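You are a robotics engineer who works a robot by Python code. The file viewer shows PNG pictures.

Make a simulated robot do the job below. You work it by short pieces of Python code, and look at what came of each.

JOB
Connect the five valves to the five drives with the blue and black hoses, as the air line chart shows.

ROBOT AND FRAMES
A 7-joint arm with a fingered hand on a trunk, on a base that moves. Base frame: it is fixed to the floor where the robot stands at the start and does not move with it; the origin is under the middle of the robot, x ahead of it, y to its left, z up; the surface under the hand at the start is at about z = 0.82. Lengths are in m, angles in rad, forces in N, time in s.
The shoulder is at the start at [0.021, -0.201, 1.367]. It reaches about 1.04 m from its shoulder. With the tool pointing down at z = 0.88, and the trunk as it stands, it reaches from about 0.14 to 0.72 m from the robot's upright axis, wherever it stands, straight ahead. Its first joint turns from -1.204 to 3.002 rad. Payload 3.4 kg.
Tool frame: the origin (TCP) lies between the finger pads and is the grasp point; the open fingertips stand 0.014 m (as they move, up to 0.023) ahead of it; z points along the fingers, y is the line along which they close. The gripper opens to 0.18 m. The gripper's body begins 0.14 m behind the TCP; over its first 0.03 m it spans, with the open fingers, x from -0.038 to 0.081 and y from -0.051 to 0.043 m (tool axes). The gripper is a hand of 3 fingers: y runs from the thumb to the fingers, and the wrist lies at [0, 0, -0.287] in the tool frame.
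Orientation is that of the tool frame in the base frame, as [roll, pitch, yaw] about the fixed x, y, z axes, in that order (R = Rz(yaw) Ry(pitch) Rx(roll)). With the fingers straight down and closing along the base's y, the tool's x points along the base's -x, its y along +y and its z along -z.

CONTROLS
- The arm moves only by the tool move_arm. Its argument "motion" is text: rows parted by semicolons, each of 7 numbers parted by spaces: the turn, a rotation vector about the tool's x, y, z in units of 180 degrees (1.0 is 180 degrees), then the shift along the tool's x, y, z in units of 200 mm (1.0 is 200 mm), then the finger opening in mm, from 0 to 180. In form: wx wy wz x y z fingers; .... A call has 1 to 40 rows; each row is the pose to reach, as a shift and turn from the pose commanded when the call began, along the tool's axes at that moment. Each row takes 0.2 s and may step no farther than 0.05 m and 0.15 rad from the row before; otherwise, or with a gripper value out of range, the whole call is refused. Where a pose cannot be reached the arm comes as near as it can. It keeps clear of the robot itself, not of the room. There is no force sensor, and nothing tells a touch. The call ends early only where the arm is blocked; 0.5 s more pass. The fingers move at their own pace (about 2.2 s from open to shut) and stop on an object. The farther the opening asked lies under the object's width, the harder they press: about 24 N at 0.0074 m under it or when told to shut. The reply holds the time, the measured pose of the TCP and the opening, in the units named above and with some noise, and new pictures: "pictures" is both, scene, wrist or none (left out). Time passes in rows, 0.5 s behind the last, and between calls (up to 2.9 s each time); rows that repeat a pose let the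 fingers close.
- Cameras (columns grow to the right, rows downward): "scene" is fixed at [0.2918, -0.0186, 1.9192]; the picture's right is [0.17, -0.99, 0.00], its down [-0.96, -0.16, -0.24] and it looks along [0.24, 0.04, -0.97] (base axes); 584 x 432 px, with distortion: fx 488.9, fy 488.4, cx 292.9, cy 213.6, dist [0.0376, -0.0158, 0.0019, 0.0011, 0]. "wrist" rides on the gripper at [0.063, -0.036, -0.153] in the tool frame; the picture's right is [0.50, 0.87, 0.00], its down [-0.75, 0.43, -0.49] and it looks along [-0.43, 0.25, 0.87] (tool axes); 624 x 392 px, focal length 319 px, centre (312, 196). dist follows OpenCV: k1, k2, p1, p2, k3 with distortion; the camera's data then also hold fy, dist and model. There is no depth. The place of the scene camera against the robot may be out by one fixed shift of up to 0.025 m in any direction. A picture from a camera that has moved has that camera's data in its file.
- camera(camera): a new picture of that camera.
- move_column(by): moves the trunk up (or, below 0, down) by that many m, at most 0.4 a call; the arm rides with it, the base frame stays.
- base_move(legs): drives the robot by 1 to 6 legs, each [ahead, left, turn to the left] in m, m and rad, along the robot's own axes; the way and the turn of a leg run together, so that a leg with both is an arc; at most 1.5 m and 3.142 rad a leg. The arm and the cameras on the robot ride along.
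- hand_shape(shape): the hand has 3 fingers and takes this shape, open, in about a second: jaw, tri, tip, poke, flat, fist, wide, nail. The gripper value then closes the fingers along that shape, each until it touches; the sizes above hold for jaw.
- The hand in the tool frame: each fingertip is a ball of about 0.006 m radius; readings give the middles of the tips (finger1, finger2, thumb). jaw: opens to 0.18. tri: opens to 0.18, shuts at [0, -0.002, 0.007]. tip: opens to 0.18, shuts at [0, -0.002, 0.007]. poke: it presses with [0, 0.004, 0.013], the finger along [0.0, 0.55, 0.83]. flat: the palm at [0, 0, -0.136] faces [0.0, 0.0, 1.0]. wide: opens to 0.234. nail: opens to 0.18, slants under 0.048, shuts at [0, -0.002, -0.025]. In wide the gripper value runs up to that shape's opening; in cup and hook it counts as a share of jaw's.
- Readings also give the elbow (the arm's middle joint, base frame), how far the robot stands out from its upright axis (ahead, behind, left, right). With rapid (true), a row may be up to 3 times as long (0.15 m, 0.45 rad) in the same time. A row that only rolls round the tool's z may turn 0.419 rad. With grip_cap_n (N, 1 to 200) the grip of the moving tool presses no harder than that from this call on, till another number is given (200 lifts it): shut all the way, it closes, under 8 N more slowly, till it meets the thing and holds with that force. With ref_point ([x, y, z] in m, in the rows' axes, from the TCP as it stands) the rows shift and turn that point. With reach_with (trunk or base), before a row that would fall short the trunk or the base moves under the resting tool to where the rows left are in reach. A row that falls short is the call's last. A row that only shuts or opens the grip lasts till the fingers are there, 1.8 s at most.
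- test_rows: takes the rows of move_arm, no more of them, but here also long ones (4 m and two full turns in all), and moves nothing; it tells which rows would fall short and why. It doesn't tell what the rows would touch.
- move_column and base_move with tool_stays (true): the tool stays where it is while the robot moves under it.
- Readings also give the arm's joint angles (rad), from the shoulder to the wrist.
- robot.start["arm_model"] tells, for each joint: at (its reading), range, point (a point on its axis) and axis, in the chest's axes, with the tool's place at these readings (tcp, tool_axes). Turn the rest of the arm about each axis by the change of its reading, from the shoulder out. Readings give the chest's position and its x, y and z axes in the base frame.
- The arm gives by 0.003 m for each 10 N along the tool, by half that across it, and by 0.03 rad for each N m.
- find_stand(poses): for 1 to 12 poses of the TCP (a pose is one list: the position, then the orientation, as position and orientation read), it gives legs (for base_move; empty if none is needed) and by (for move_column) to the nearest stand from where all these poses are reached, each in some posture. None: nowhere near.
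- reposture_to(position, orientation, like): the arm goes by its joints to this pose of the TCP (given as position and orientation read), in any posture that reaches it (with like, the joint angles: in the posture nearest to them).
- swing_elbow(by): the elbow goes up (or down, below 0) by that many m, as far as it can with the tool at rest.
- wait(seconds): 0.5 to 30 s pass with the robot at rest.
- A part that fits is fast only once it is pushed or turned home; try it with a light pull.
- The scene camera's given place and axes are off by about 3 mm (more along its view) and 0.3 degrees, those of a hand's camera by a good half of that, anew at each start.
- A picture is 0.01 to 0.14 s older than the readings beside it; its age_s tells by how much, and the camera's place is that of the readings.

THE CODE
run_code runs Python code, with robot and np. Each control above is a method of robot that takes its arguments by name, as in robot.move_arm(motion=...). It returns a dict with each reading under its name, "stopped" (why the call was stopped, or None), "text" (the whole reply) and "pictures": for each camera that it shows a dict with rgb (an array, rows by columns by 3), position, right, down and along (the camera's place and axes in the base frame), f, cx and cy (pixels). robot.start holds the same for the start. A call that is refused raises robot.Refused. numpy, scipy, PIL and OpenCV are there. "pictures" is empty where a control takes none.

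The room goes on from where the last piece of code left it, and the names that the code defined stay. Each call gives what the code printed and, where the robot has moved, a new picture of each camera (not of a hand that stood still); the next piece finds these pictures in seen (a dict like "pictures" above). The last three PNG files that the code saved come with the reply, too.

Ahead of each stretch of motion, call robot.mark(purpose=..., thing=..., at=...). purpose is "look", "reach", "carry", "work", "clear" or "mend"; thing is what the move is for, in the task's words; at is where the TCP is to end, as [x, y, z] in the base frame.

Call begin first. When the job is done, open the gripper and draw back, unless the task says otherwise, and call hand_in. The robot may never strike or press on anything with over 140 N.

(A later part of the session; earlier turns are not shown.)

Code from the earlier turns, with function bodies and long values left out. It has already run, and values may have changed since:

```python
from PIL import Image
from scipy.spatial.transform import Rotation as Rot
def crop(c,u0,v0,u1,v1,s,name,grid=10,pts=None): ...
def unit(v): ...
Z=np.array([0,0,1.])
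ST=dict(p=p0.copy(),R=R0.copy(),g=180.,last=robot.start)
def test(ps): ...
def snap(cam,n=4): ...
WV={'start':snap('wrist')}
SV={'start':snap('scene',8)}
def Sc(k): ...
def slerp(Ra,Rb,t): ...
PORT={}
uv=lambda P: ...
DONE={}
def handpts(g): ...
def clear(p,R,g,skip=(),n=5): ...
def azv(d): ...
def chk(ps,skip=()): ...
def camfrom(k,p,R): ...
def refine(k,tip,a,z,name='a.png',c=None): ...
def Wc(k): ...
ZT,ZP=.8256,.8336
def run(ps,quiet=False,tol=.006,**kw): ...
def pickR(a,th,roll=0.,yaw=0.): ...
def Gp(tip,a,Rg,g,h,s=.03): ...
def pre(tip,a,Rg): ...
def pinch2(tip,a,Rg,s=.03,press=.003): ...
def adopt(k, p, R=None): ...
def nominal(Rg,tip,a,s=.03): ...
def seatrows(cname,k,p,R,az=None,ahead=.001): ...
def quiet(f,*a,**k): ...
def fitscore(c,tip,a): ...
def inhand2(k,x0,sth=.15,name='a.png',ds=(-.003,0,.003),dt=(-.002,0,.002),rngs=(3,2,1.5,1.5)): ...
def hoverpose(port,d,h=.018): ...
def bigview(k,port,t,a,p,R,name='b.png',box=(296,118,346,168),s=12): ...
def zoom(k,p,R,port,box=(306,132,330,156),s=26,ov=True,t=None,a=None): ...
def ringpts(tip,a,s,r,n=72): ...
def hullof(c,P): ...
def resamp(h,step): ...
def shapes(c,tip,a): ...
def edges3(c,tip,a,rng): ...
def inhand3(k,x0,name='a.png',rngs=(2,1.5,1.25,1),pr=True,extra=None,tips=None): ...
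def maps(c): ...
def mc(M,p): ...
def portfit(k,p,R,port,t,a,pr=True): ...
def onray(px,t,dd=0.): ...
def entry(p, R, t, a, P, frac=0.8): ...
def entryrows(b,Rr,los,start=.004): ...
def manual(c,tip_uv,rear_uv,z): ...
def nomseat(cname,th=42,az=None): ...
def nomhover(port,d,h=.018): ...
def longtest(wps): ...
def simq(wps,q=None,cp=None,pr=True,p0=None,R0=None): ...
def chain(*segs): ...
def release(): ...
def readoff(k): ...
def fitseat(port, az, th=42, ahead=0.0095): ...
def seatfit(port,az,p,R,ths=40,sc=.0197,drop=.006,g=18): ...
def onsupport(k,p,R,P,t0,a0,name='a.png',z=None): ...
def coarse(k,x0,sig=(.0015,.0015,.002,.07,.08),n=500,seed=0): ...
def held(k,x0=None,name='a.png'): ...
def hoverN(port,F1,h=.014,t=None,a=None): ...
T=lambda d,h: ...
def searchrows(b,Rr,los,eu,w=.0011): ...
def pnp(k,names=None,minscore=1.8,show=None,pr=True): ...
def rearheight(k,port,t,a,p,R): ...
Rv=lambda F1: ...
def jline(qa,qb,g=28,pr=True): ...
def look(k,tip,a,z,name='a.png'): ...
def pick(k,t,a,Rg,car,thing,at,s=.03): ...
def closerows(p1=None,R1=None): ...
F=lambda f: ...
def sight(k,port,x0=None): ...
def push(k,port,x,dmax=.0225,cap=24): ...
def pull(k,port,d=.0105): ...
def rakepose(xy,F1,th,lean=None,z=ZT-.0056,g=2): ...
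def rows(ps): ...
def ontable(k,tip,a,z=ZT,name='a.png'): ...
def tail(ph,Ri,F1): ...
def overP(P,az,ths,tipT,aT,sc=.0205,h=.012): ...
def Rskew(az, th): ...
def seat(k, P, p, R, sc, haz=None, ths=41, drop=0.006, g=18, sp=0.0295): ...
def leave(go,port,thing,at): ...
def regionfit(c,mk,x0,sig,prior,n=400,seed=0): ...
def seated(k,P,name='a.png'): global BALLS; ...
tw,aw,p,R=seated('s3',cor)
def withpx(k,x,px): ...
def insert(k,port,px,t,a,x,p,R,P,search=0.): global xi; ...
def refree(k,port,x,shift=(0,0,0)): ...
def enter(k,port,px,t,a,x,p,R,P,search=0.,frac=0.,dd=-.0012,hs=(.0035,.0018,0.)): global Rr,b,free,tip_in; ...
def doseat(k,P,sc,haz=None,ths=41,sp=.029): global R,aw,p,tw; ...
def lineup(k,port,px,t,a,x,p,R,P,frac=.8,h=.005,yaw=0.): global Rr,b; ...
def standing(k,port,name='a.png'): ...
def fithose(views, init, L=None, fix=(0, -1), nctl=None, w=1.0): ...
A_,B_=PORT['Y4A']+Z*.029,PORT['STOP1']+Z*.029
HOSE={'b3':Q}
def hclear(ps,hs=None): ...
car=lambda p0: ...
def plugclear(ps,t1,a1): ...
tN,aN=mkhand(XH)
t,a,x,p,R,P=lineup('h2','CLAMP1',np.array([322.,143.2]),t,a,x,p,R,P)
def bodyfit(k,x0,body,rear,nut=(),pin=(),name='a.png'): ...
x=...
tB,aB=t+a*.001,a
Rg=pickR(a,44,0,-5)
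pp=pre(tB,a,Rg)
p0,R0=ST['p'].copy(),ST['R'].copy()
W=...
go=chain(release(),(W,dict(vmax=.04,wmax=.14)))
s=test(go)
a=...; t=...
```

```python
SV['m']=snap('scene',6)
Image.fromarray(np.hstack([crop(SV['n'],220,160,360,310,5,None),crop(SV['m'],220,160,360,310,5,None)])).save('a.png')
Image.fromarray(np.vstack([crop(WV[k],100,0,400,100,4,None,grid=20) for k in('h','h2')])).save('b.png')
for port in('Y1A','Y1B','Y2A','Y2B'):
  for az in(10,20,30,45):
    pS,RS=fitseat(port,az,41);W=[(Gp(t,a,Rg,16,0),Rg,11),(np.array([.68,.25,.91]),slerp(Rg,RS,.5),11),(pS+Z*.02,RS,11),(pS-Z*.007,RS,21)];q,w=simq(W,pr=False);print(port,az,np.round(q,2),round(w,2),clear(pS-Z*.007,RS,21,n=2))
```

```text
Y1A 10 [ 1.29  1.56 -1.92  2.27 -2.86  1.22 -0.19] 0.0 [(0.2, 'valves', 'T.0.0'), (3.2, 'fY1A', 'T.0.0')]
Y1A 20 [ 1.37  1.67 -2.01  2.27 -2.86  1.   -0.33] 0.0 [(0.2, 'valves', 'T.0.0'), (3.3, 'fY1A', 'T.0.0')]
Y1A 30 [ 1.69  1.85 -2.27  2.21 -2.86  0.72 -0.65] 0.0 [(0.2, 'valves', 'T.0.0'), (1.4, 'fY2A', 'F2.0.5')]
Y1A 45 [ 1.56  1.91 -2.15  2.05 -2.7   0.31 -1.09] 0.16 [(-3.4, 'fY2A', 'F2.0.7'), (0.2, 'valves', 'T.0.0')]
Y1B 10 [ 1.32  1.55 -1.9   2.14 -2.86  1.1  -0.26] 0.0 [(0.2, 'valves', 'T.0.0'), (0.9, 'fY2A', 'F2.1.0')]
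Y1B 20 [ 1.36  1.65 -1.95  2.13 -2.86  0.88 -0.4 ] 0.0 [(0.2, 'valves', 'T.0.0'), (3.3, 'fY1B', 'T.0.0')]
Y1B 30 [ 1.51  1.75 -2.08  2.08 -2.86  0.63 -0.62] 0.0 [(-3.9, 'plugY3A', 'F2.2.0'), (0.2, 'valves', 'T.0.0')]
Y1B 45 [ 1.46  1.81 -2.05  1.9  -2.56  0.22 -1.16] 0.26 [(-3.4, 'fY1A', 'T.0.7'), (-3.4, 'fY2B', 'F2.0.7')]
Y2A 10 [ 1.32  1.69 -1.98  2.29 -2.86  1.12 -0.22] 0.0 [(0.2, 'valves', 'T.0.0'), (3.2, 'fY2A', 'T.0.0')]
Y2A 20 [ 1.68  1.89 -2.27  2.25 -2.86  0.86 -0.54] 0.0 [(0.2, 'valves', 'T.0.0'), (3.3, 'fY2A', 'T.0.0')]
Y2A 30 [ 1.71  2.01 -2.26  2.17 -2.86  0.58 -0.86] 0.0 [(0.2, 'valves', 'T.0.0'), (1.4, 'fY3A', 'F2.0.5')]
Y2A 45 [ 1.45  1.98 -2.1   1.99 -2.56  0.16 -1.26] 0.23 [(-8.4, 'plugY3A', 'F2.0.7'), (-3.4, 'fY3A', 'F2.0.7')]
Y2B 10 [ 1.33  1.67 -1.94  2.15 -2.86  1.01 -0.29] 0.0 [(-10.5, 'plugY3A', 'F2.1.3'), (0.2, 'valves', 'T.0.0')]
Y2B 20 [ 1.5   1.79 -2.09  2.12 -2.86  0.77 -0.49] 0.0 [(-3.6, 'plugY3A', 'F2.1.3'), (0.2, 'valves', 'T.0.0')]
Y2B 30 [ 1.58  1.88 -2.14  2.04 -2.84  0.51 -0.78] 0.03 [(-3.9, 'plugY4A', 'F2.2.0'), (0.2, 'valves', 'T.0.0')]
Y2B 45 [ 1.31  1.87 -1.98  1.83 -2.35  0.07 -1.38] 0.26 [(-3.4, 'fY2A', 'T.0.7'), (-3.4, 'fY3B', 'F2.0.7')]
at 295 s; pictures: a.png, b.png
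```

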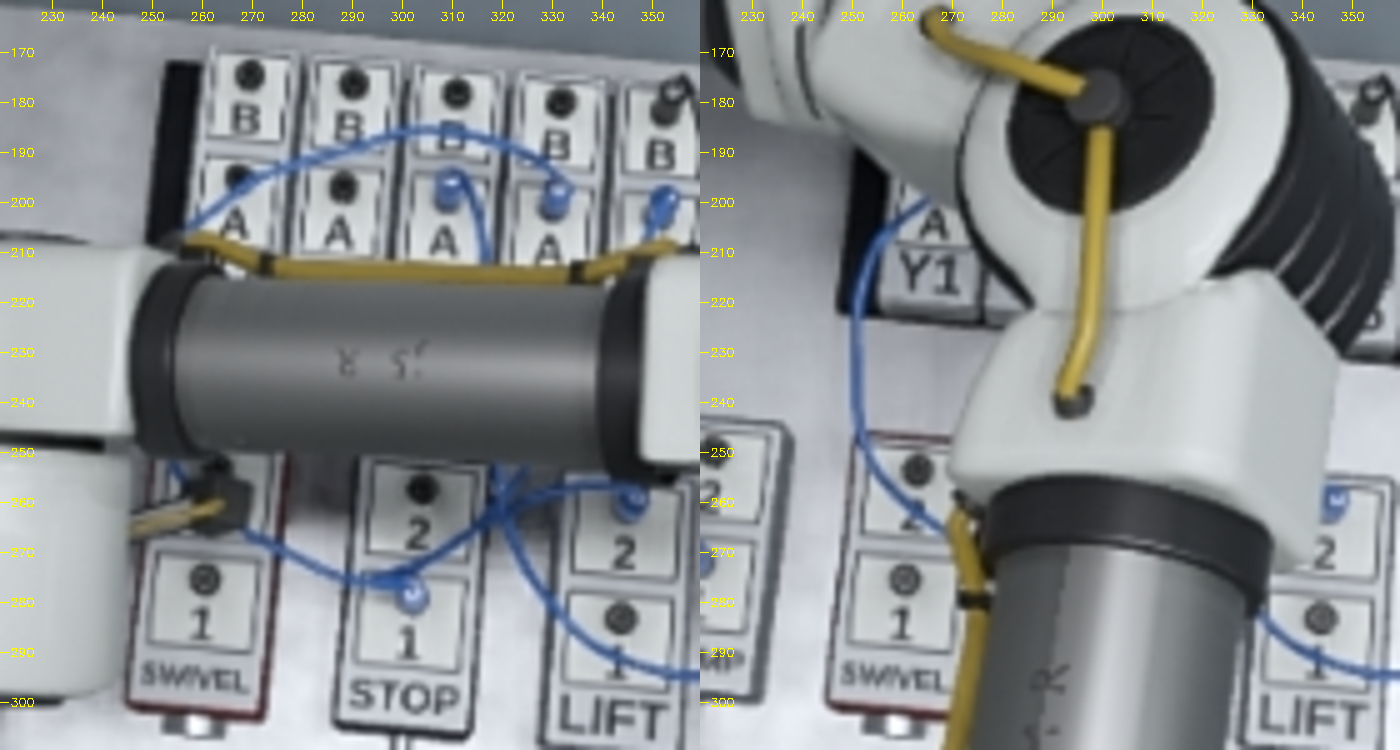

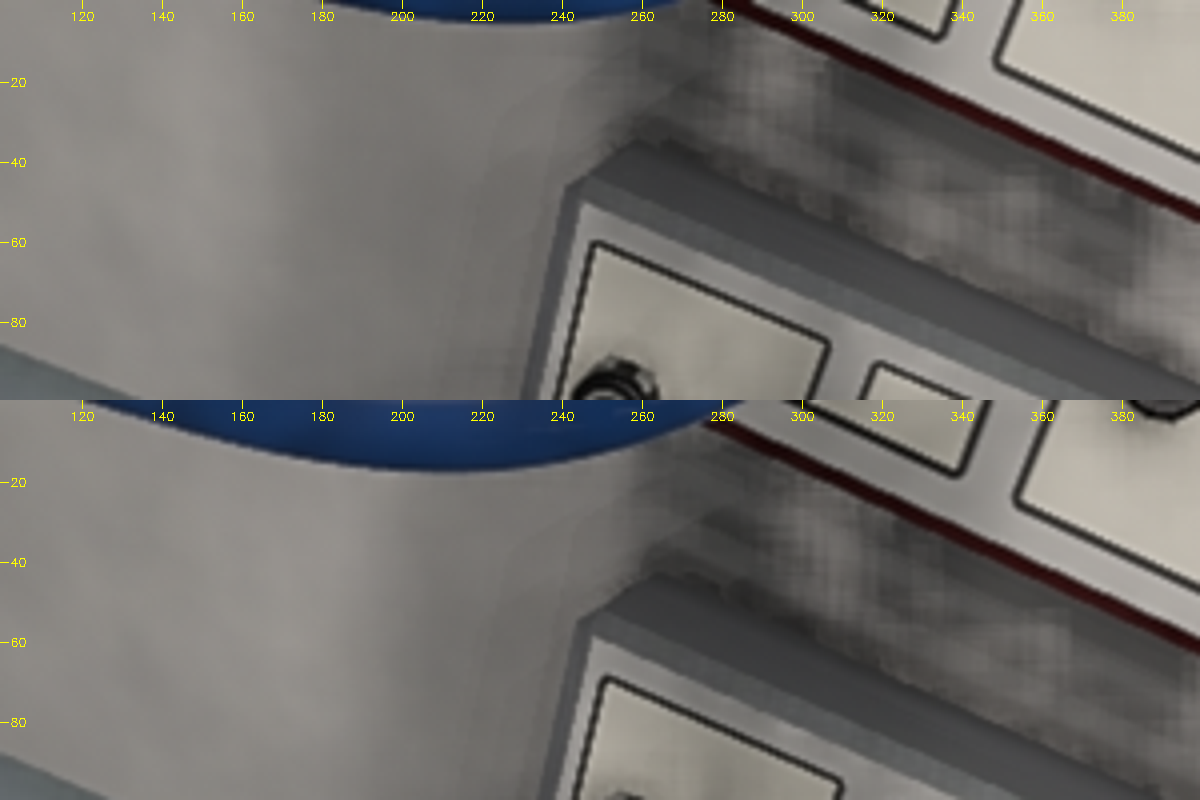

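```python
p_,R_,_=pnp('h2',minscore=1.5);cw=camfrom('h2',p_,R_)
spx=np.array([(332,196),(326,191),(316,187),(304,185.5),(292,188),(280,192),(268,196.5),(258,204),(253,212),(251,225),(251,240),(255,254),(262,261),(272,268),(282,273.5),(294,276)],float)
init=[A_,A_+[0,0.005,.05],[.59,0,.995],[.56,.045,1.015],[.51,.08,1.02],[.47,.075,1.0],[.44,.04,.975],B_+[0,0.01,.045],B_]
Q=fithose([(Sc('n'),spx),(cw,np.array([(210,5),(160,-1),(250,-1)],float))],init,L=.437);print(np.round(Q[::20],3));HOSE['b3']=Q
Rg=pickR(a,44,0,-5);pS,RS=fitseat('Y1A',25,41)
car=lambda p0:[(p0+[-.025,-.025,.05],slerp(Rg,RS,.1),11),(np.array([.63,.20,.96]),slerp(Rg,RS,.7),11),(pS+[.004,.012,.06],RS,11),(pS+Z*.012,RS,11)]
pn=pinch2(t,a,Rg);ps=chain(pn,(car(pn[-1][0]),dict(vmax=.035,wmax=.12)));print(test(ps)[:200]);print(chk(ps[9:]))
for i in range(len(ps)-9,len(ps)): print(np.round(ps[i][0],3),hclear(ps[i:i+1]))
print(longtest([pn[-1]]+car(pn[-1][0])+[(pS-Z*.008,RS,21)]))
```

```text
rings ['CLAMP2'] res 0.1 vs cmd [-0.4 -1.2  0.6] [ 2.6  3.2 -1.3]
len 0.436 cost 5.7
[[ 0.599 -0.044  0.907]
 [ 0.595 -0.039  0.944]
 [ 0.593 -0.019  0.974]
 [ 0.587  0.01   0.994]
 [ 0.574  0.041  1.003]
 [ 0.556  0.073  1.002]
 [ 0.533  0.098  0.991]
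 [ 0.503  0.106  0.973]
 [ 0.473  0.103  0.952]
 [ 0.448  0.089  0.933]
 [ 0.431  0.06   0.917]
 [ 0.422  0.024  0.906]]
every row is in reach
fingertips at the last pose, as now bent (base frame): [[0.597, 0.096, 0.915], [0.587, 0.074, 0.893], [0.572, 0.104, 0.893]]
(13.5, 'fY1A', 'T.0.0', 10)
[0.661 0.257 0.931] [('b3', np.float64(69.1), 0, 'body', [0.529, 0.1, 0.989])]
[0.647 0.231 0.944] [('b3', np.float64(53.9), 0, 'F2.2.7', [0.537, 0.095, 0.993])]
[0.633 0.205 0.956] [('b3', np.float64(32.3), 0, 'F2.2.5', [0.541, 0.092, 0.995])]
[0.619 0.176 0.959] [('b3', np.float64(6.9), 0, 'F2.2.3', [0.544, 0.089, 0.997])]
[0.606 0.147 0.957] [('b3', np.float64(-2.3), 0, 'F2.2.2', [0.554, 0.076, 1.001])]
[0.592 0.118 0.955] [('b3', np.float64(14.5), 0, 'T.2.2', [0.506, 0.106, 0.975])]
[0.584 0.099 0.939] [('b3', np.float64(-3.2), 0, 'T.2.0', [0.497, 0.106, 0.969])]
[0.581 0.092 0.917] [('b3', np.float64(-0.5), 0, 'T.2.2', [0.483, 0.105, 0.96])]
[0.58  0.089 0.906] [('b3', np.float64(-10.3), 0, 'F1.2.2', [0.554, 0.076, 1.001])]
every row is in reach /6
at 295 s; pictures: scene, wrist
```

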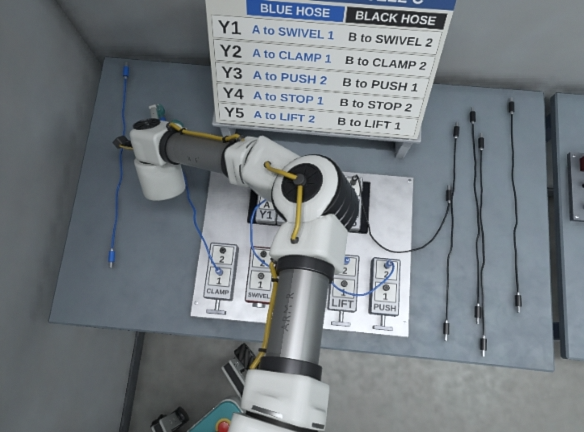

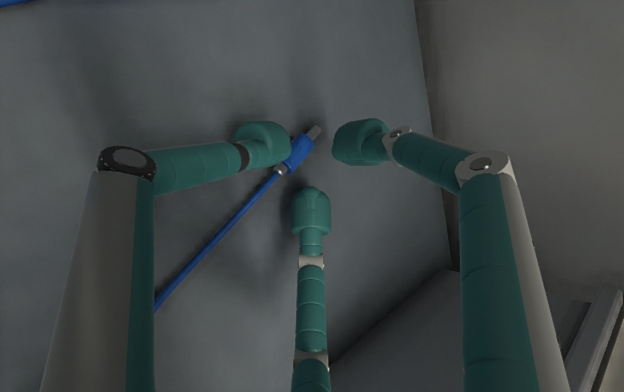

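```python
def hcontact(ps,Q):
    for n,(p,R,g) in enumerate(ps):
        h,nm=handpts(g);H=p+h[:,:3]@R.T;D=np.linalg.norm(H[:,None]-Q[None],axis=2)-h[:,3:]-.002;i,j=np.unravel_index(D.argmin(),D.shape)
        print(n,np.round(p,3),round(D.min()*1e3),nm[i],np.round(unit(Q[j]-H[i]),2))
RS2=pickR(azv(27),47)
car=lambda p0:[(p0+[-.025,-.025,.055],slerp(Rg,RS2,.1),11),(np.array([.645,.21,.985]),slerp(Rg,RS2,.8),11),(np.array([.625,.11,.99]),RS2,11),(pS+[.012,.005,.04],RS,11),(pS+Z*.012,RS,11)]
ps=chain(pn,(car(pn[-1][0]),dict(vmax=.035,wmax=.12)));print(test(ps)[:200]);print(chk(ps[9:]));hcontact(ps[10:],HOSE['b3'])
simq([pn[-1]]+car(pn[-1][0]))
```

```text
every row is in reach
fingertips at the last pose, as now bent (base frame): [[0.597, 0.096, 0.915], [0.587, 0.074, 0.893], [0.572, 0.104, 0.893]]
(13.5, 'fY1A', 'T.0.0', 11)
0 [0.682 0.286 0.932] 104 body [-0.26 -0.87 -0.43]
1 [0.67  0.261 0.949] 90 body [-0.18 -0.79 -0.59]
2 [0.658 0.236 0.967] 79 F2.2.5 [-0.52 -0.74 -0.42]
3 [0.646 0.21  0.982] 63 F2.2.3 [-0.54 -0.66 -0.52]
4 [0.639 0.179 0.987] 43 F2.2.2 [-0.65 -0.54 -0.54]
5 [0.632 0.147 0.988] 25 F2.2.0 [-0.77 -0.44 -0.46]
6 [0.625 0.118 0.986] 8 F2.2.0 [-0.56 -0.23 -0.8 ]
7 [0.611 0.103 0.966] 0 F2.2.0 [0.82 0.19 0.54]
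8 [0.595 0.096 0.938] -7 T.2.2 [ 0.34  0.87 -0.37]
9 [0.585 0.091 0.916] 0 F1.2.2 [-0.24 -0.31 -0.92]
10 [0.58  0.089 0.906] -10 F1.2.2 [ 0.99 -0.11 -0.07]
[ 1.36  0.89 -1.89  1.29 -2.54  0.71 -0.61] err 0.0 elbow [0.48 0.01 1.25]
[ 1.45  1.03 -1.88  1.53 -2.52  0.83 -0.64] err 0.0 elbow [ 0.48 -0.04  1.28]
[ 1.61  1.53 -1.83  2.03 -2.39  0.97 -0.89] err 0.0 elbow [ 0.42 -0.21  1.31]
[ 1.57  1.83 -1.8   2.13 -2.32  0.85 -1.1 ] err 0.0 elbow [ 0.34 -0.3   1.31]
[ 1.59  1.84 -2.05  2.27 -2.81  0.85 -0.68] err 0.0 elbow [ 0.34 -0.3   1.3 ]
[ 1.67  1.83 -2.21  2.27 -2.86  0.85 -0.6 ] err 0.071 elbow [ 0.34 -0.3   1.29]
at 295 s; pictures: scene, wrist
```

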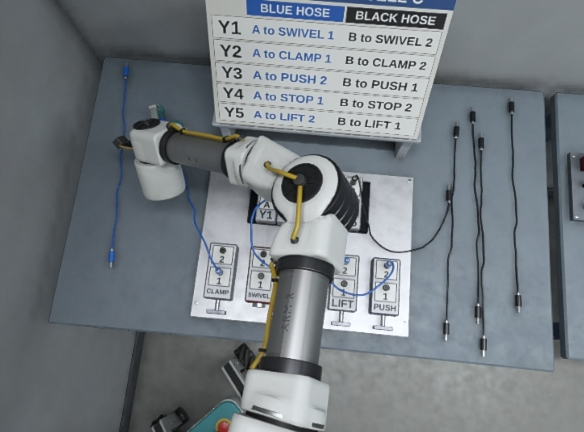

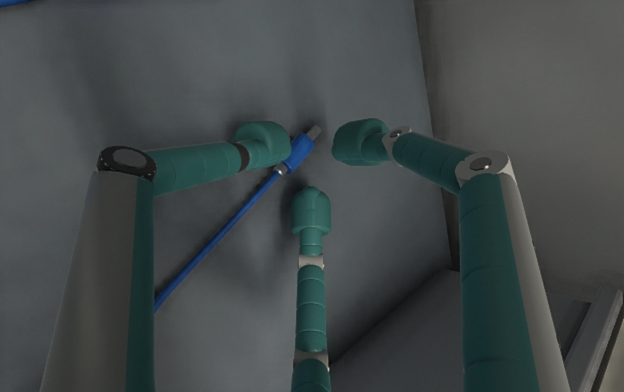

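```python
robot.mark(purpose='reach',thing='far plug of the fourth blue hose',at=pn[-1][0].tolist())
out=pick('b2f',t,a,Rg,car,'far plug of the fourth blue hose',pS,s=.030)
if out: tipT,aT,xh,p,R=out;print(np.round(xh,4),np.degrees(xh[3:]))
```

```text
23 every row is in reach (13.5, 'fY1A', 'T.0.0', 13)
t 296.5 pos [0.7384 0.3759 0.8352] err mm [0.4 1.4 2.7] rot [ 4.1 -1.8  3.6] w 0.0147 q [ 1.37  0.9  -1.88  1.32 -2.55  0.73 -0.6 ] 
tips [[6.2, 3.8, 5.5], [-9.6, 7.0, 7.1], [-0.2, -10.7, 5.9]] chest z 1.3188
score 28.5 edges [[0, 27, 25]] rms 0.57
centre [-4.4 -1.6  9.2] tip [12.8  7.8 27.7] a [0.6356 0.3498 0.6882] theta 46.5 ball dist [10.8, 10.2, 10.1] s [20.9, 28.7, 29.8] pinch above axis 1.5
t 300.5 pos [0.5809 0.0879 0.9063] err mm [ 0.5 -1.2  0.3] rot [ 0.1 -1.4 -1.1] w 0.0135 q [ 1.93  1.93 -2.39  2.28 -2.86  0.88 -0.78] 
tips [[7.7, 2.5, 4.1], [-10.1, 6.2, 6.0], [0.1, -11.6, 7.8]] chest z 1.3188
score 56.1 edges [[0, 41, 28]] rms 0.32
centre [-4.9 -2.6  6.8] tip [12.8  6.6 25. ] a [0.6554 0.343  0.6729] theta 47.7 ball dist [11.2, 10.2, 10.3] s [18.8, 27.9, 26.1] pinch above axis -0.1
rings ['Y2B', 'Y3B', 'SWIVEL2'] res 0.1 vs cmd [-1.8 -2.9  0.7] [ 0.3 -1.5 -1.3]
[-0.0049 -0.0026  0.0068 -0.0306  0.8322] [-1.7543 47.6835]
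at 301 s; pictures: scene, wrist, b.png
```

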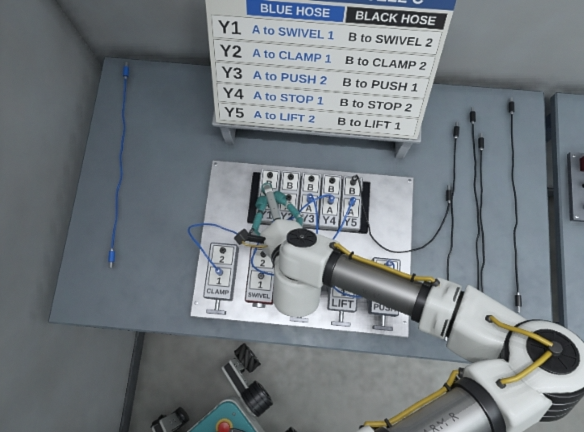

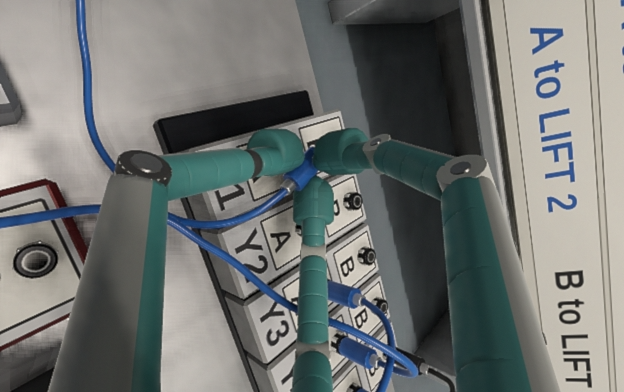

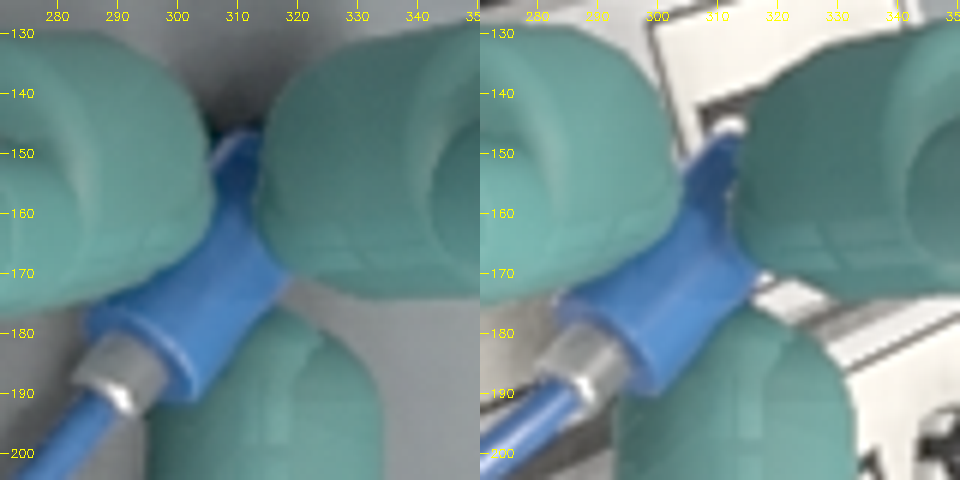

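```python
ok=doseat('b2f',PORT['Y1A'],.019)
```

```text
hand az 24.9 plug [0.89 0.45 0.11] pinch s 27.0 back 1.0
every row is in reach [(-1.3, 'valves', 'F2.0.0'), (3.6, 'fY1A', 'T.0.0'), (4.2, 'fY2A', 'F2.0.5')]
t 302.0 pos [0.58   0.0905 0.8866] err mm [-2.1 -1.4  1.8] rot [ 2.5  2.  -1.1] w 0.0191 q [ 2.14  2.01 -2.57  2.23 -2.87  0.86 -0.89] 
tips [[15.6, 9.6, 8.1], [-13.6, 7.9, 6.7], [-0.7, -15.1, 6.9]] chest z 1.3212
rings ['Y2A', 'Y2B', 'Y3B', 'SWIVEL2'] res 0.2 vs cmd [-1.8 -3.1  3.1] [ 2.2  2.5 -0.2]
score 47.8 az 25.5 hand az 25.1 pitch -0.5 support s,left [24.9  0.7] balls s,left,up [[17.3, -0.2, 12.2], [35.6, -13.0, -6.8], [35.4, 13.3, -7.0]]
at 302 s; pictures: scene, wrist, a.png
```

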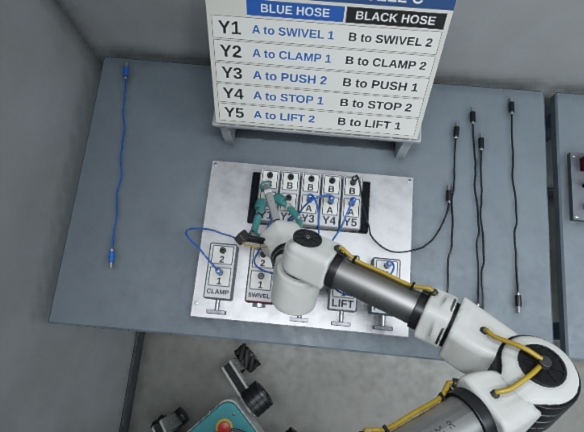

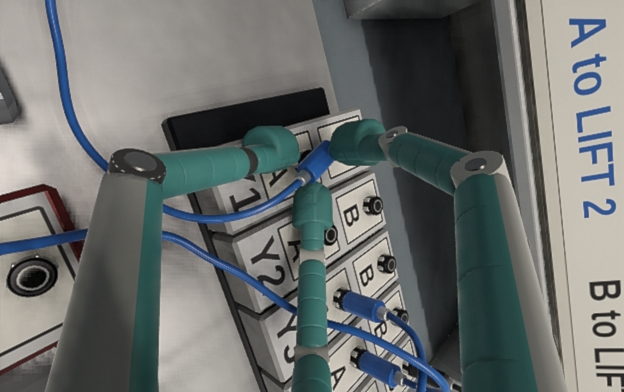

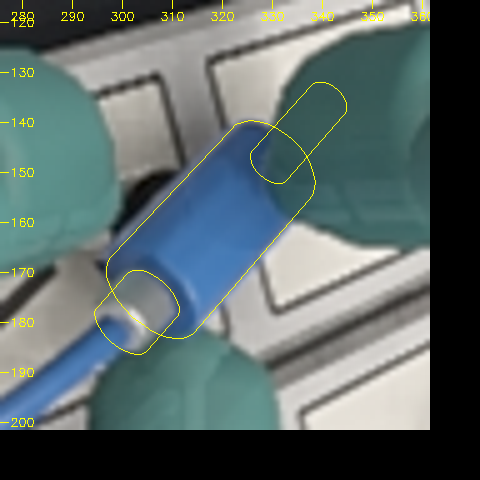

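```python
p0,R0=ST['p'].copy(),ST['R'].copy()
ph,Ri=hoverN('Y2A',338,.013);ph=ph-[-.001,-.0015,0]
W=[(p0+[.006,-.008,.04],pickR(azv(15),60),0),(ph+[0,.006,.012],slerp(pickR(azv(15),60),Ri,.85),0),(ph,Ri,0)]
ps=chain(closerows(p0+aw*.002+Z*.0005,R0),(W,dict(vmax=.035,wmax=.12)));s=test(ps);print(len(ps),s[:60],chk(ps[5:]),clear(ph-Z*.03,Ri,14));simq(W)
print([float(np.round((q+R_@tN)[2],3)) for q,R_,g in ps])
if s.startswith('every'):
    robot.mark(purpose='carry',thing='blue plug to Y2A',at=ph.tolist())
    run(ps,grip_cap_n=12);t,a,x,p,R,P=sight('h','Y2A')
```

```text
18 every row is in reach
fingertips at the last pose, as now be (10.9, 'fY1A', 'F2.0.0', 0) [(3.5, 'fY2A', 'F1.0.0'), (10.1, 'valves', 'F1.0.0'), (18.2, 'fY2B', 'F1.0.5'), (20.2, 'fY1A', 'T.0.3'), (21.6, 'plugY3A', 'F2.0.8')]
[ 1.91  1.76 -2.19  2.08 -2.26  1.08 -0.96] err 0.0 elbow [ 0.36 -0.28  1.29]
[ 1.76  1.56 -2.02  1.52 -1.48  1.34 -1.  ] err 0.0 elbow [ 0.41 -0.23  1.31]
[ 1.7   1.51 -2.04  1.4  -1.34  1.36 -1.02] err 0.0 elbow [ 0.42 -0.21  1.31]
[0.868, 0.868, 0.869, 0.872, 0.881, 0.883, 0.889, 0.894, 0.898, 0.899, 0.899, 0.9, 0.9, 0.901, 0.902, 0.901, 0.895, 0.891]
t 306.4 pos [0.5949 0.049  0.9259] err mm [0.6 0.1 0.4] rot [ 0.1 -2.2  0.6] w 0.0001 q [ 1.91  1.52 -2.23  1.44 -1.36  1.36 -0.99] 
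tips [[4.0, 3.2, 9.4], [-4.2, 3.7, 9.2], [0.0, -3.1, 8.5]] chest z 1.3189
h n [15, 5, 4, 0] res [0.03, -0.19, 0.37] rms 0.75 tip [ -0.7  12.8 -45.3] a [-0.508  0.859  0.07 ] th -8.2 ball [55.3, 55.3, 55.2] s [6.8, 2.2, 10.2]
score -206.5 tip px [336.4 233.8]
rings ['Y1A', 'Y2A', 'Y2B', 'Y3B', 'CLAMP2', 'SWIVEL2'] res 0.3 vs cmd [-0.5 -1.3 -0.3] [-0.1 -1.4  0.6]
ring points 27 port shift mm [-0.1  -0.05]
tip-port [ 10.7 -14.4  90.6] axis [-0.392 -0.92  -0.027] port px [320.5 133.8]
at 306 s; pictures: scene, wrist, a.png
```

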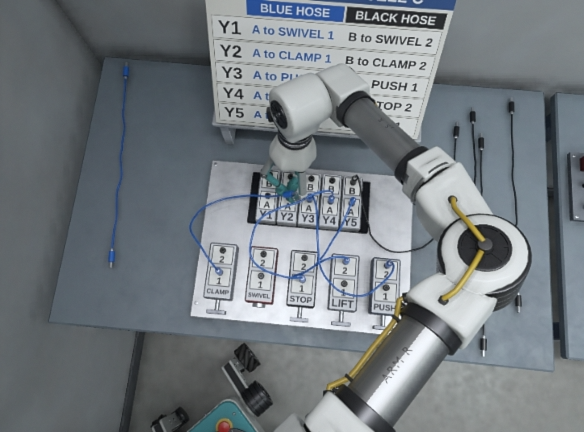

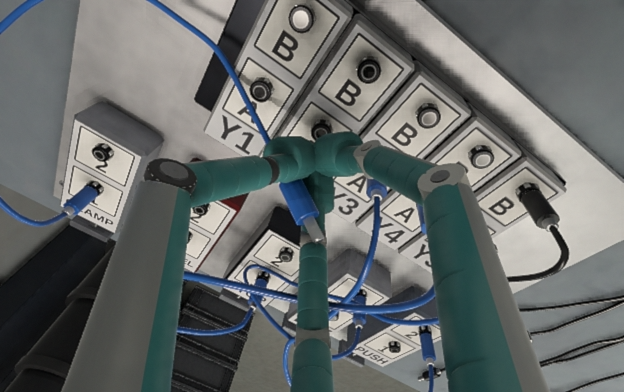

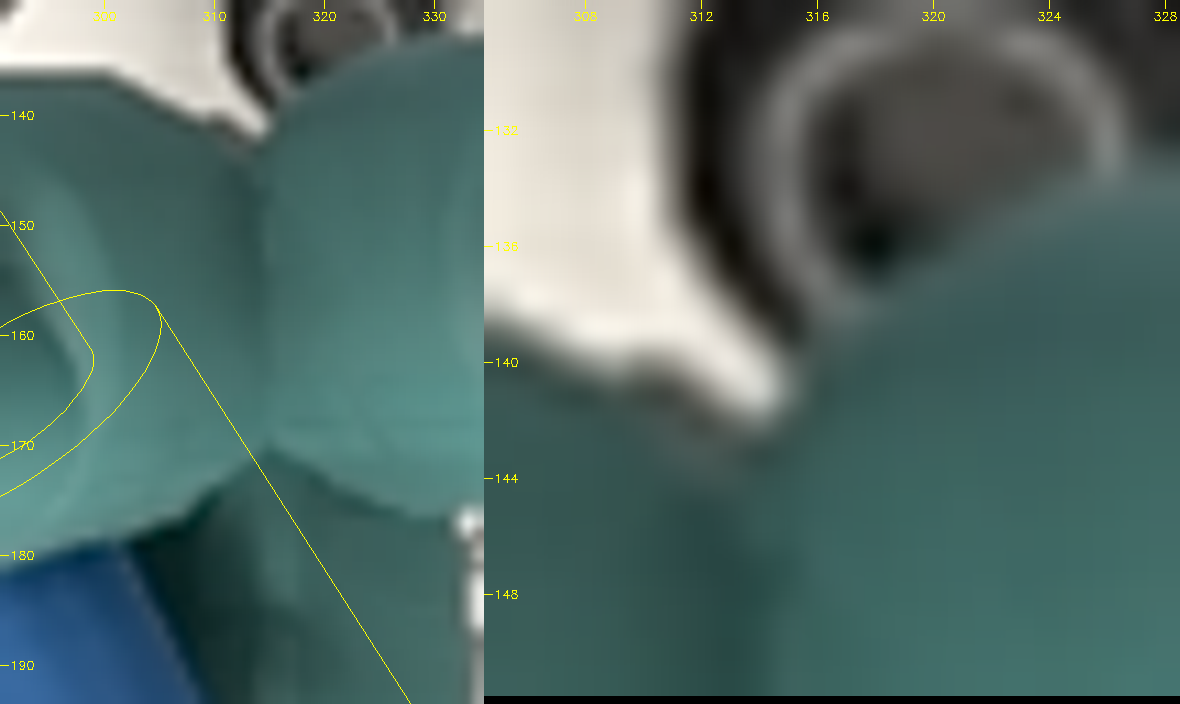

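```python
SV['n']=snap('scene',6);WV['h']=snap('wrist',4)
crop(SV['n'],240,160,340,240,11,'a.png');crop(np.clip((WV['h']['f32']/255)**.7*285,0,255).astype(np.uint8),220,80,400,280,5,'b.png',grid=20)
```

```text
at 306 s; pictures: a.png, b.png
```

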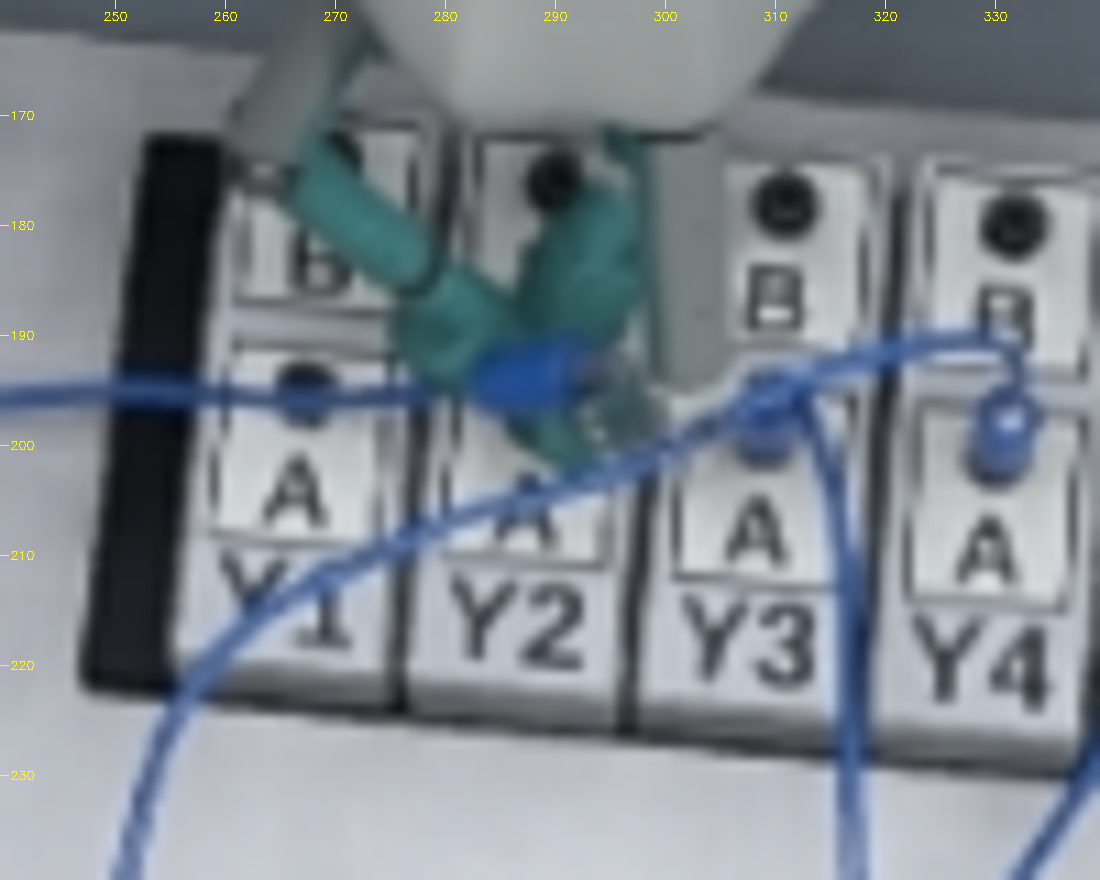

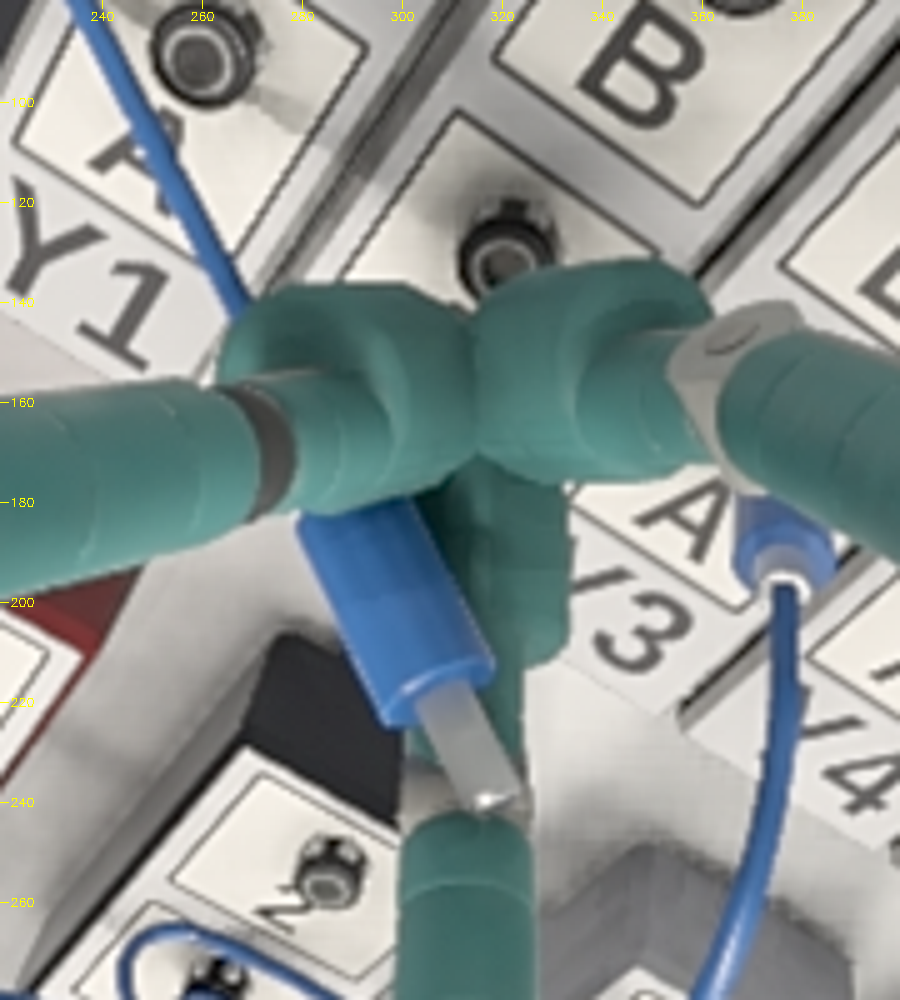

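```python
p0,R0=ST['p'].copy(),ST['R'].copy();Rz=lambda d:Rot.from_euler('z',d,degrees=True).as_matrix()
W=[(np.array([.618,.11,.925]),Rz(14)@R0,0),(np.array([.655,.22,.875]),pickR(azv(15),72),0),(np.array([.675,.27,.86]),pickR(azv(25),68),0)]
ps=chain((W,dict(vmax=.025,wmax=.1)));s=test(ps);print(len(ps),s[:60],chk(ps));simq(W)
if s.startswith('every') and chk(ps)[0]>5:
    robot.mark(purpose='mend',thing='lay the slipped blue plug back on the table',at=[.72,.35,.85]);run(ps)
    WV['m']=snap('wrist');crop(np.clip((WV['m']['f32']/255)**.7*285,0,255).astype(np.uint8),200,80,400,280,4,'b.png',grid=20)
```

```text
13 every row is in reach
fingertips at the last pose, as now be (-2.1, 'chart', 'F1.2.0', 9)
[ 1.75  1.31 -2.15  1.26 -1.27  1.35 -1.22] err 0.0 elbow [ 0.46 -0.14  1.32]
[ 1.62  1.2  -2.04  1.51 -1.82  0.97 -1.06] err 0.0 elbow [ 0.47 -0.1   1.31]
[ 1.54  1.11 -1.99  1.41 -1.84  0.85 -1.2 ] err 0.0 elbow [ 0.48 -0.07  1.3 ]
at 306 s; pictures: scene, wrist
```

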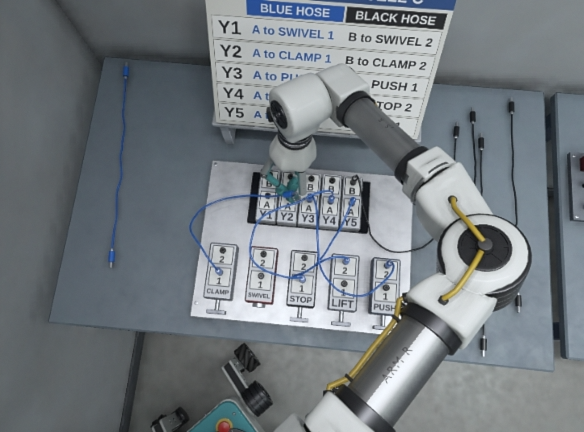

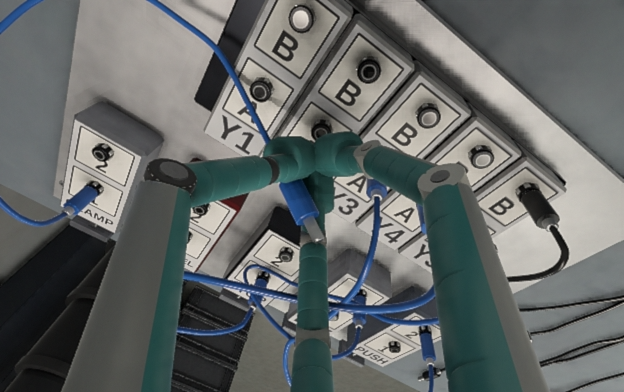

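```python
W=[(np.array([.605,.11,.925]),Rz(14)@R0,0),(np.array([.625,.22,.875]),pickR(azv(15),70),0),(np.array([.645,.28,.858]),pickR(azv(25),64),0)]
ps=chain((W,dict(vmax=.025,wmax=.1)));s=test(ps);print(len(ps),s[:60],chk(ps));simq(W)
if s.startswith('every') and chk(ps)[0]>5:
    robot.mark(purpose='mend',thing='lay the slipped blue plug back on the table',at=[.72,.35,.85]);run(ps)
    WV['m']=snap('wrist');crop(np.clip((WV['m']['f32']/255)**.7*285,0,255).astype(np.uint8),200,80,400,280,4,'b.png',grid=20)
```

```text
14 every row is in reach
fingertips at the last pose, as now be (27.6, 'chart', 'F1.1.8', 6)
[ 1.76  1.33 -2.15  1.32 -1.29  1.35 -1.19] err 0.0 elbow [ 0.45 -0.15  1.32]
[ 1.63  1.23 -2.04  1.64 -1.94  0.99 -0.91] err 0.0 elbow [ 0.47 -0.11  1.31]
[ 1.55  1.12 -2.    1.56 -2.04  0.86 -0.97] err 0.0 elbow [ 0.48 -0.08  1.3 ]
t 309.7 pos [0.645  0.2795 0.8578] err mm [ 0.  -0.5 -0.2] rot [-0.   0.7 -2.1] w 0.0001 q [ 1.7   1.08 -2.2   1.58 -2.01  0.81 -0.9 ] 
tips [[4.6, 3.5, 7.6], [-2.6, 1.8, 8.3], [0.3, -2.2, 5.5]] chest z 1.3189
at 310 s; pictures: scene, wrist, b.png
```

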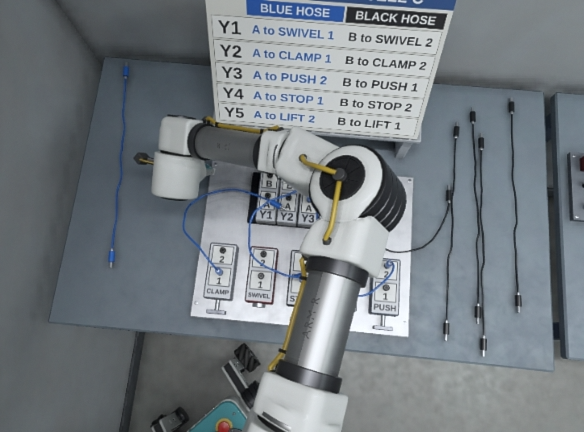

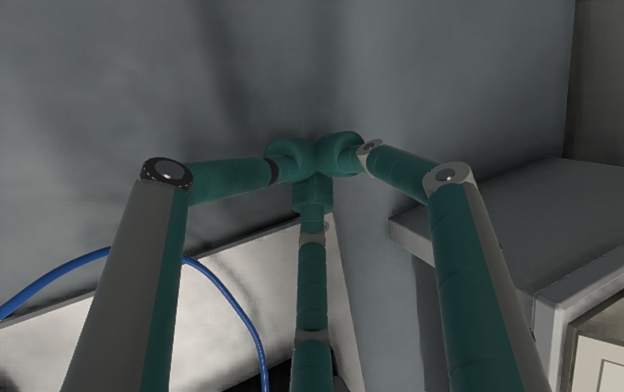

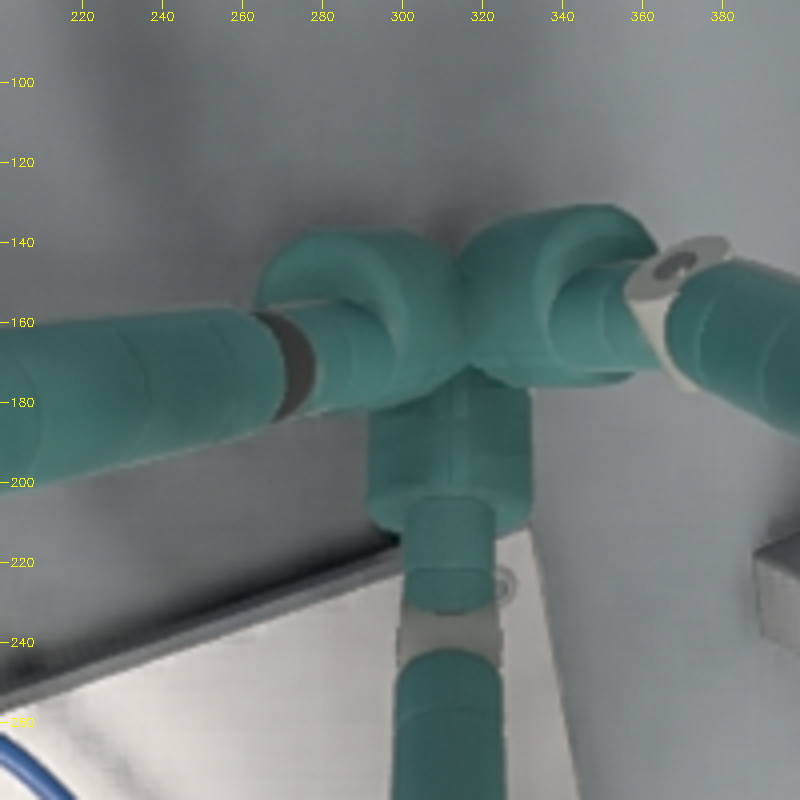

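```python
SV['n']=snap('scene',8)
crop(SV['n'],235,165,315,235,14,'a.png');crop(SV['n'],160,160,320,300,7,'b.png')
```

```text
at 310 s; pictures: a.png, b.png
```

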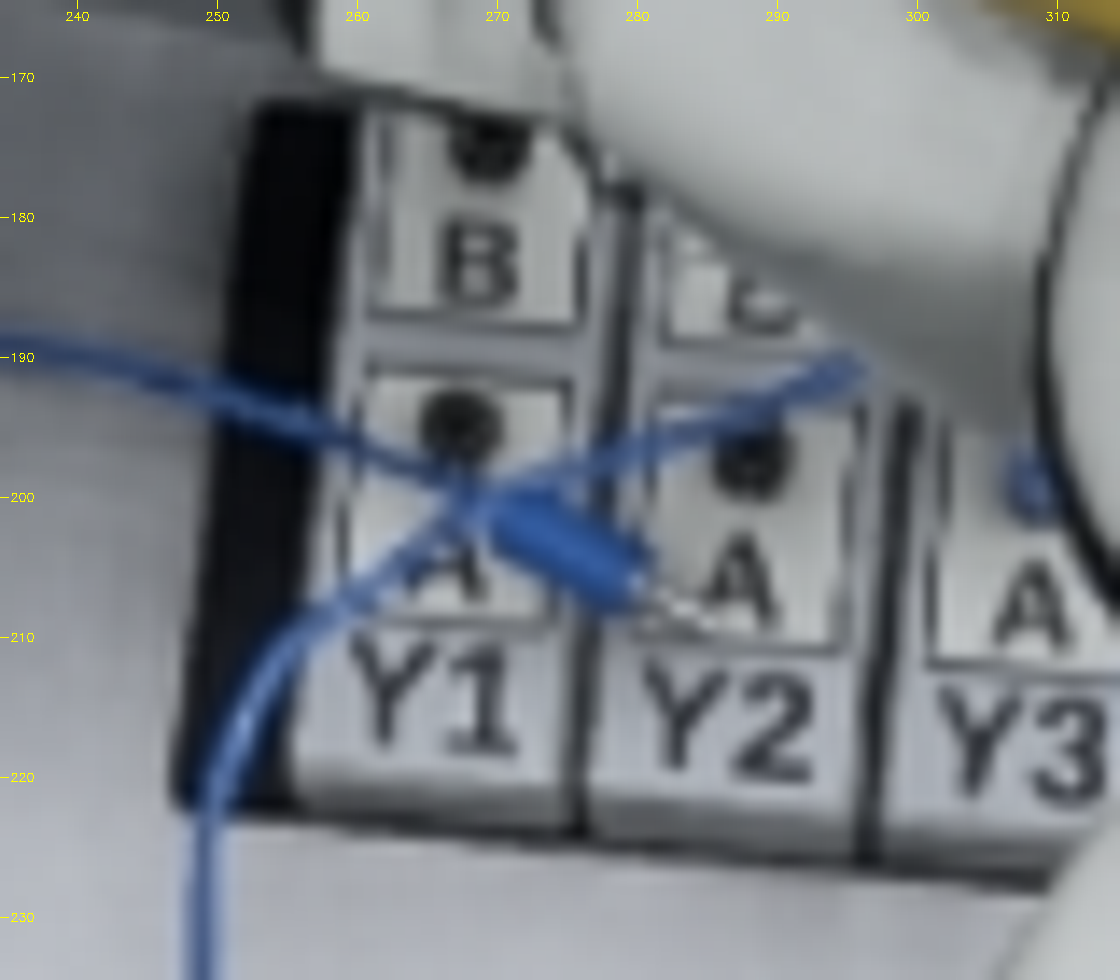

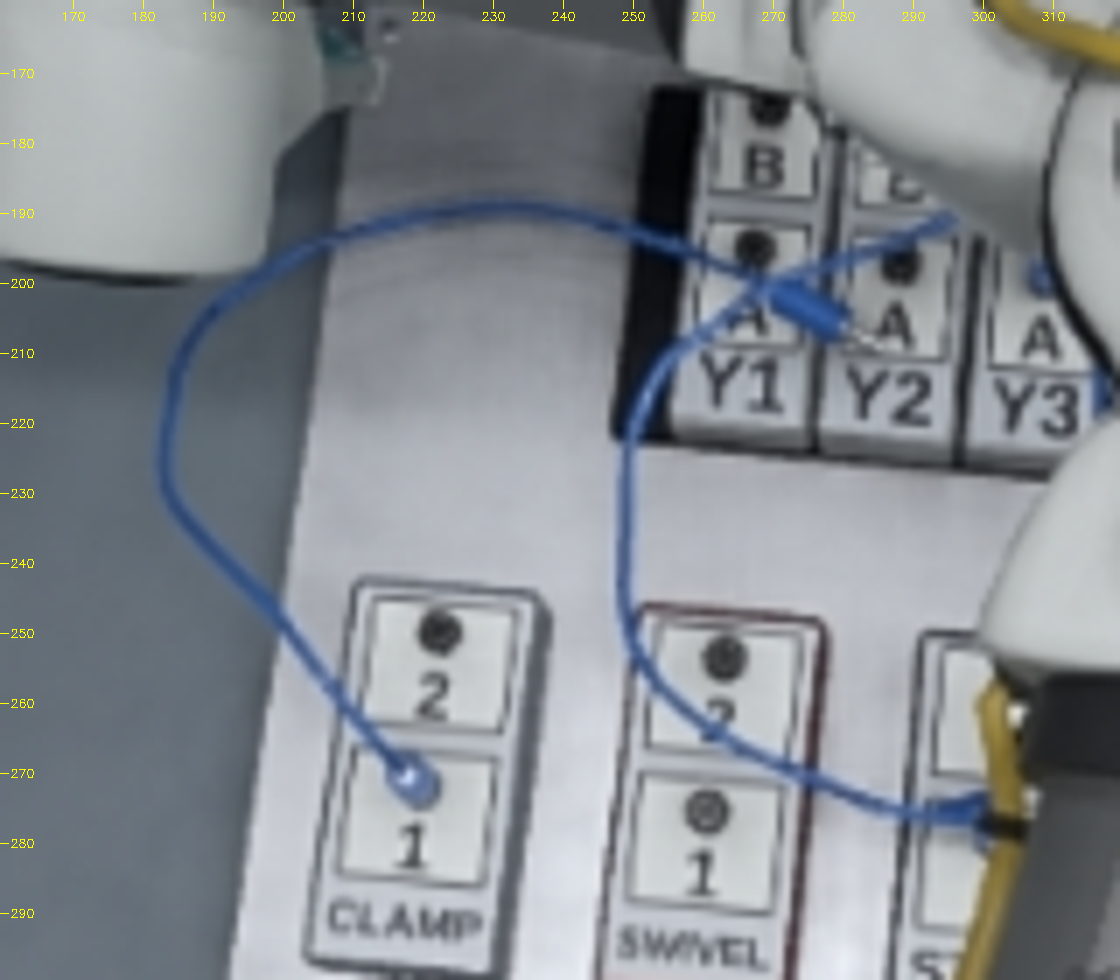

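```python
ZV=.8756
t,a=manual(Sc('n'),(285,209.5),(267.5,199.7),ZV);t,a=refine('n',t,a,ZV,c=Sc('n'));print(np.degrees(np.arctan2(a[1],a[0]))%360,uv(t))
for th,yaw in((44,-5),(44,5),(47,0),(50,0)):
    Rg=pickR(a,th,0,yaw);pp=pre(t,a,Rg)
    W=[(np.array([.635,.27,.92]),pickR(azv(345),68),20),(np.array([.625,.22,.95]),pickR(azv(290),62),26),(pp-a*.04+Z*.02,Rg,26),(pp,Rg,26),pinch2(t,a,Rg)[-1]]
    print(th,yaw,longtest(W));q,w=simq(W,pr=False);print(np.round(q,2),round(w,2),clear(*pinch2(t,a,Rg)[2],skip=('valves',),n=4))
```

```text
edges [[12, 20, 3]] rms 0.4
plug [0.5659 0.0497 0.8756] [-0.3216 -0.9469  0.    ] moved mm [ 0.5 -1. ] deg 2.0
251.2425937193609 [0.568  0.0098 0.8756]
44 -5 every row is in reach /5
[ 1.47  0.86 -2.14  0.91 -1.43  1.79  0.76] 0.12 [(3.9, 'fY1B', 'T.1.0'), (4.0, 'fY1A', 'T.0.3'), (12.6, 'fY2A', 'T.0.0'), (28.0, 'vbase', 'T.0.0')]
44 5 every row is in reach /5
[ 1.5   0.87 -2.14  1.04 -1.54  1.76  0.72] 0.15 [(0.0, 'fY1A', 'T.0.3'), (5.9, 'fY1B', 'T.1.0'), (15.0, 'fY2A', 'T.0.0'), (28.0, 'vbase', 'T.0.0')]
47 0 every row is in reach /5
[ 1.5   0.91 -2.11  1.04 -1.5   1.75  0.76] 0.16 [(2.1, 'fY1A', 'T.0.3'), (5.8, 'fY1B', 'T.1.0'), (13.7, 'fY2A', 'T.0.0'), (28.0, 'vbase', 'T.0.0')]
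50 0 every row is in reach /5
[ 1.51  0.96 -2.09  1.1  -1.52  1.72  0.78] 0.2 [(2.3, 'fY1A', 'T.0.3'), (6.9, 'fY1B', 'T.1.0'), (13.7, 'fY2A', 'T.0.0'), (28.0, 'vbase', 'T.0.0')]
at 310 s; pictures: scene, wrist, a.png
```

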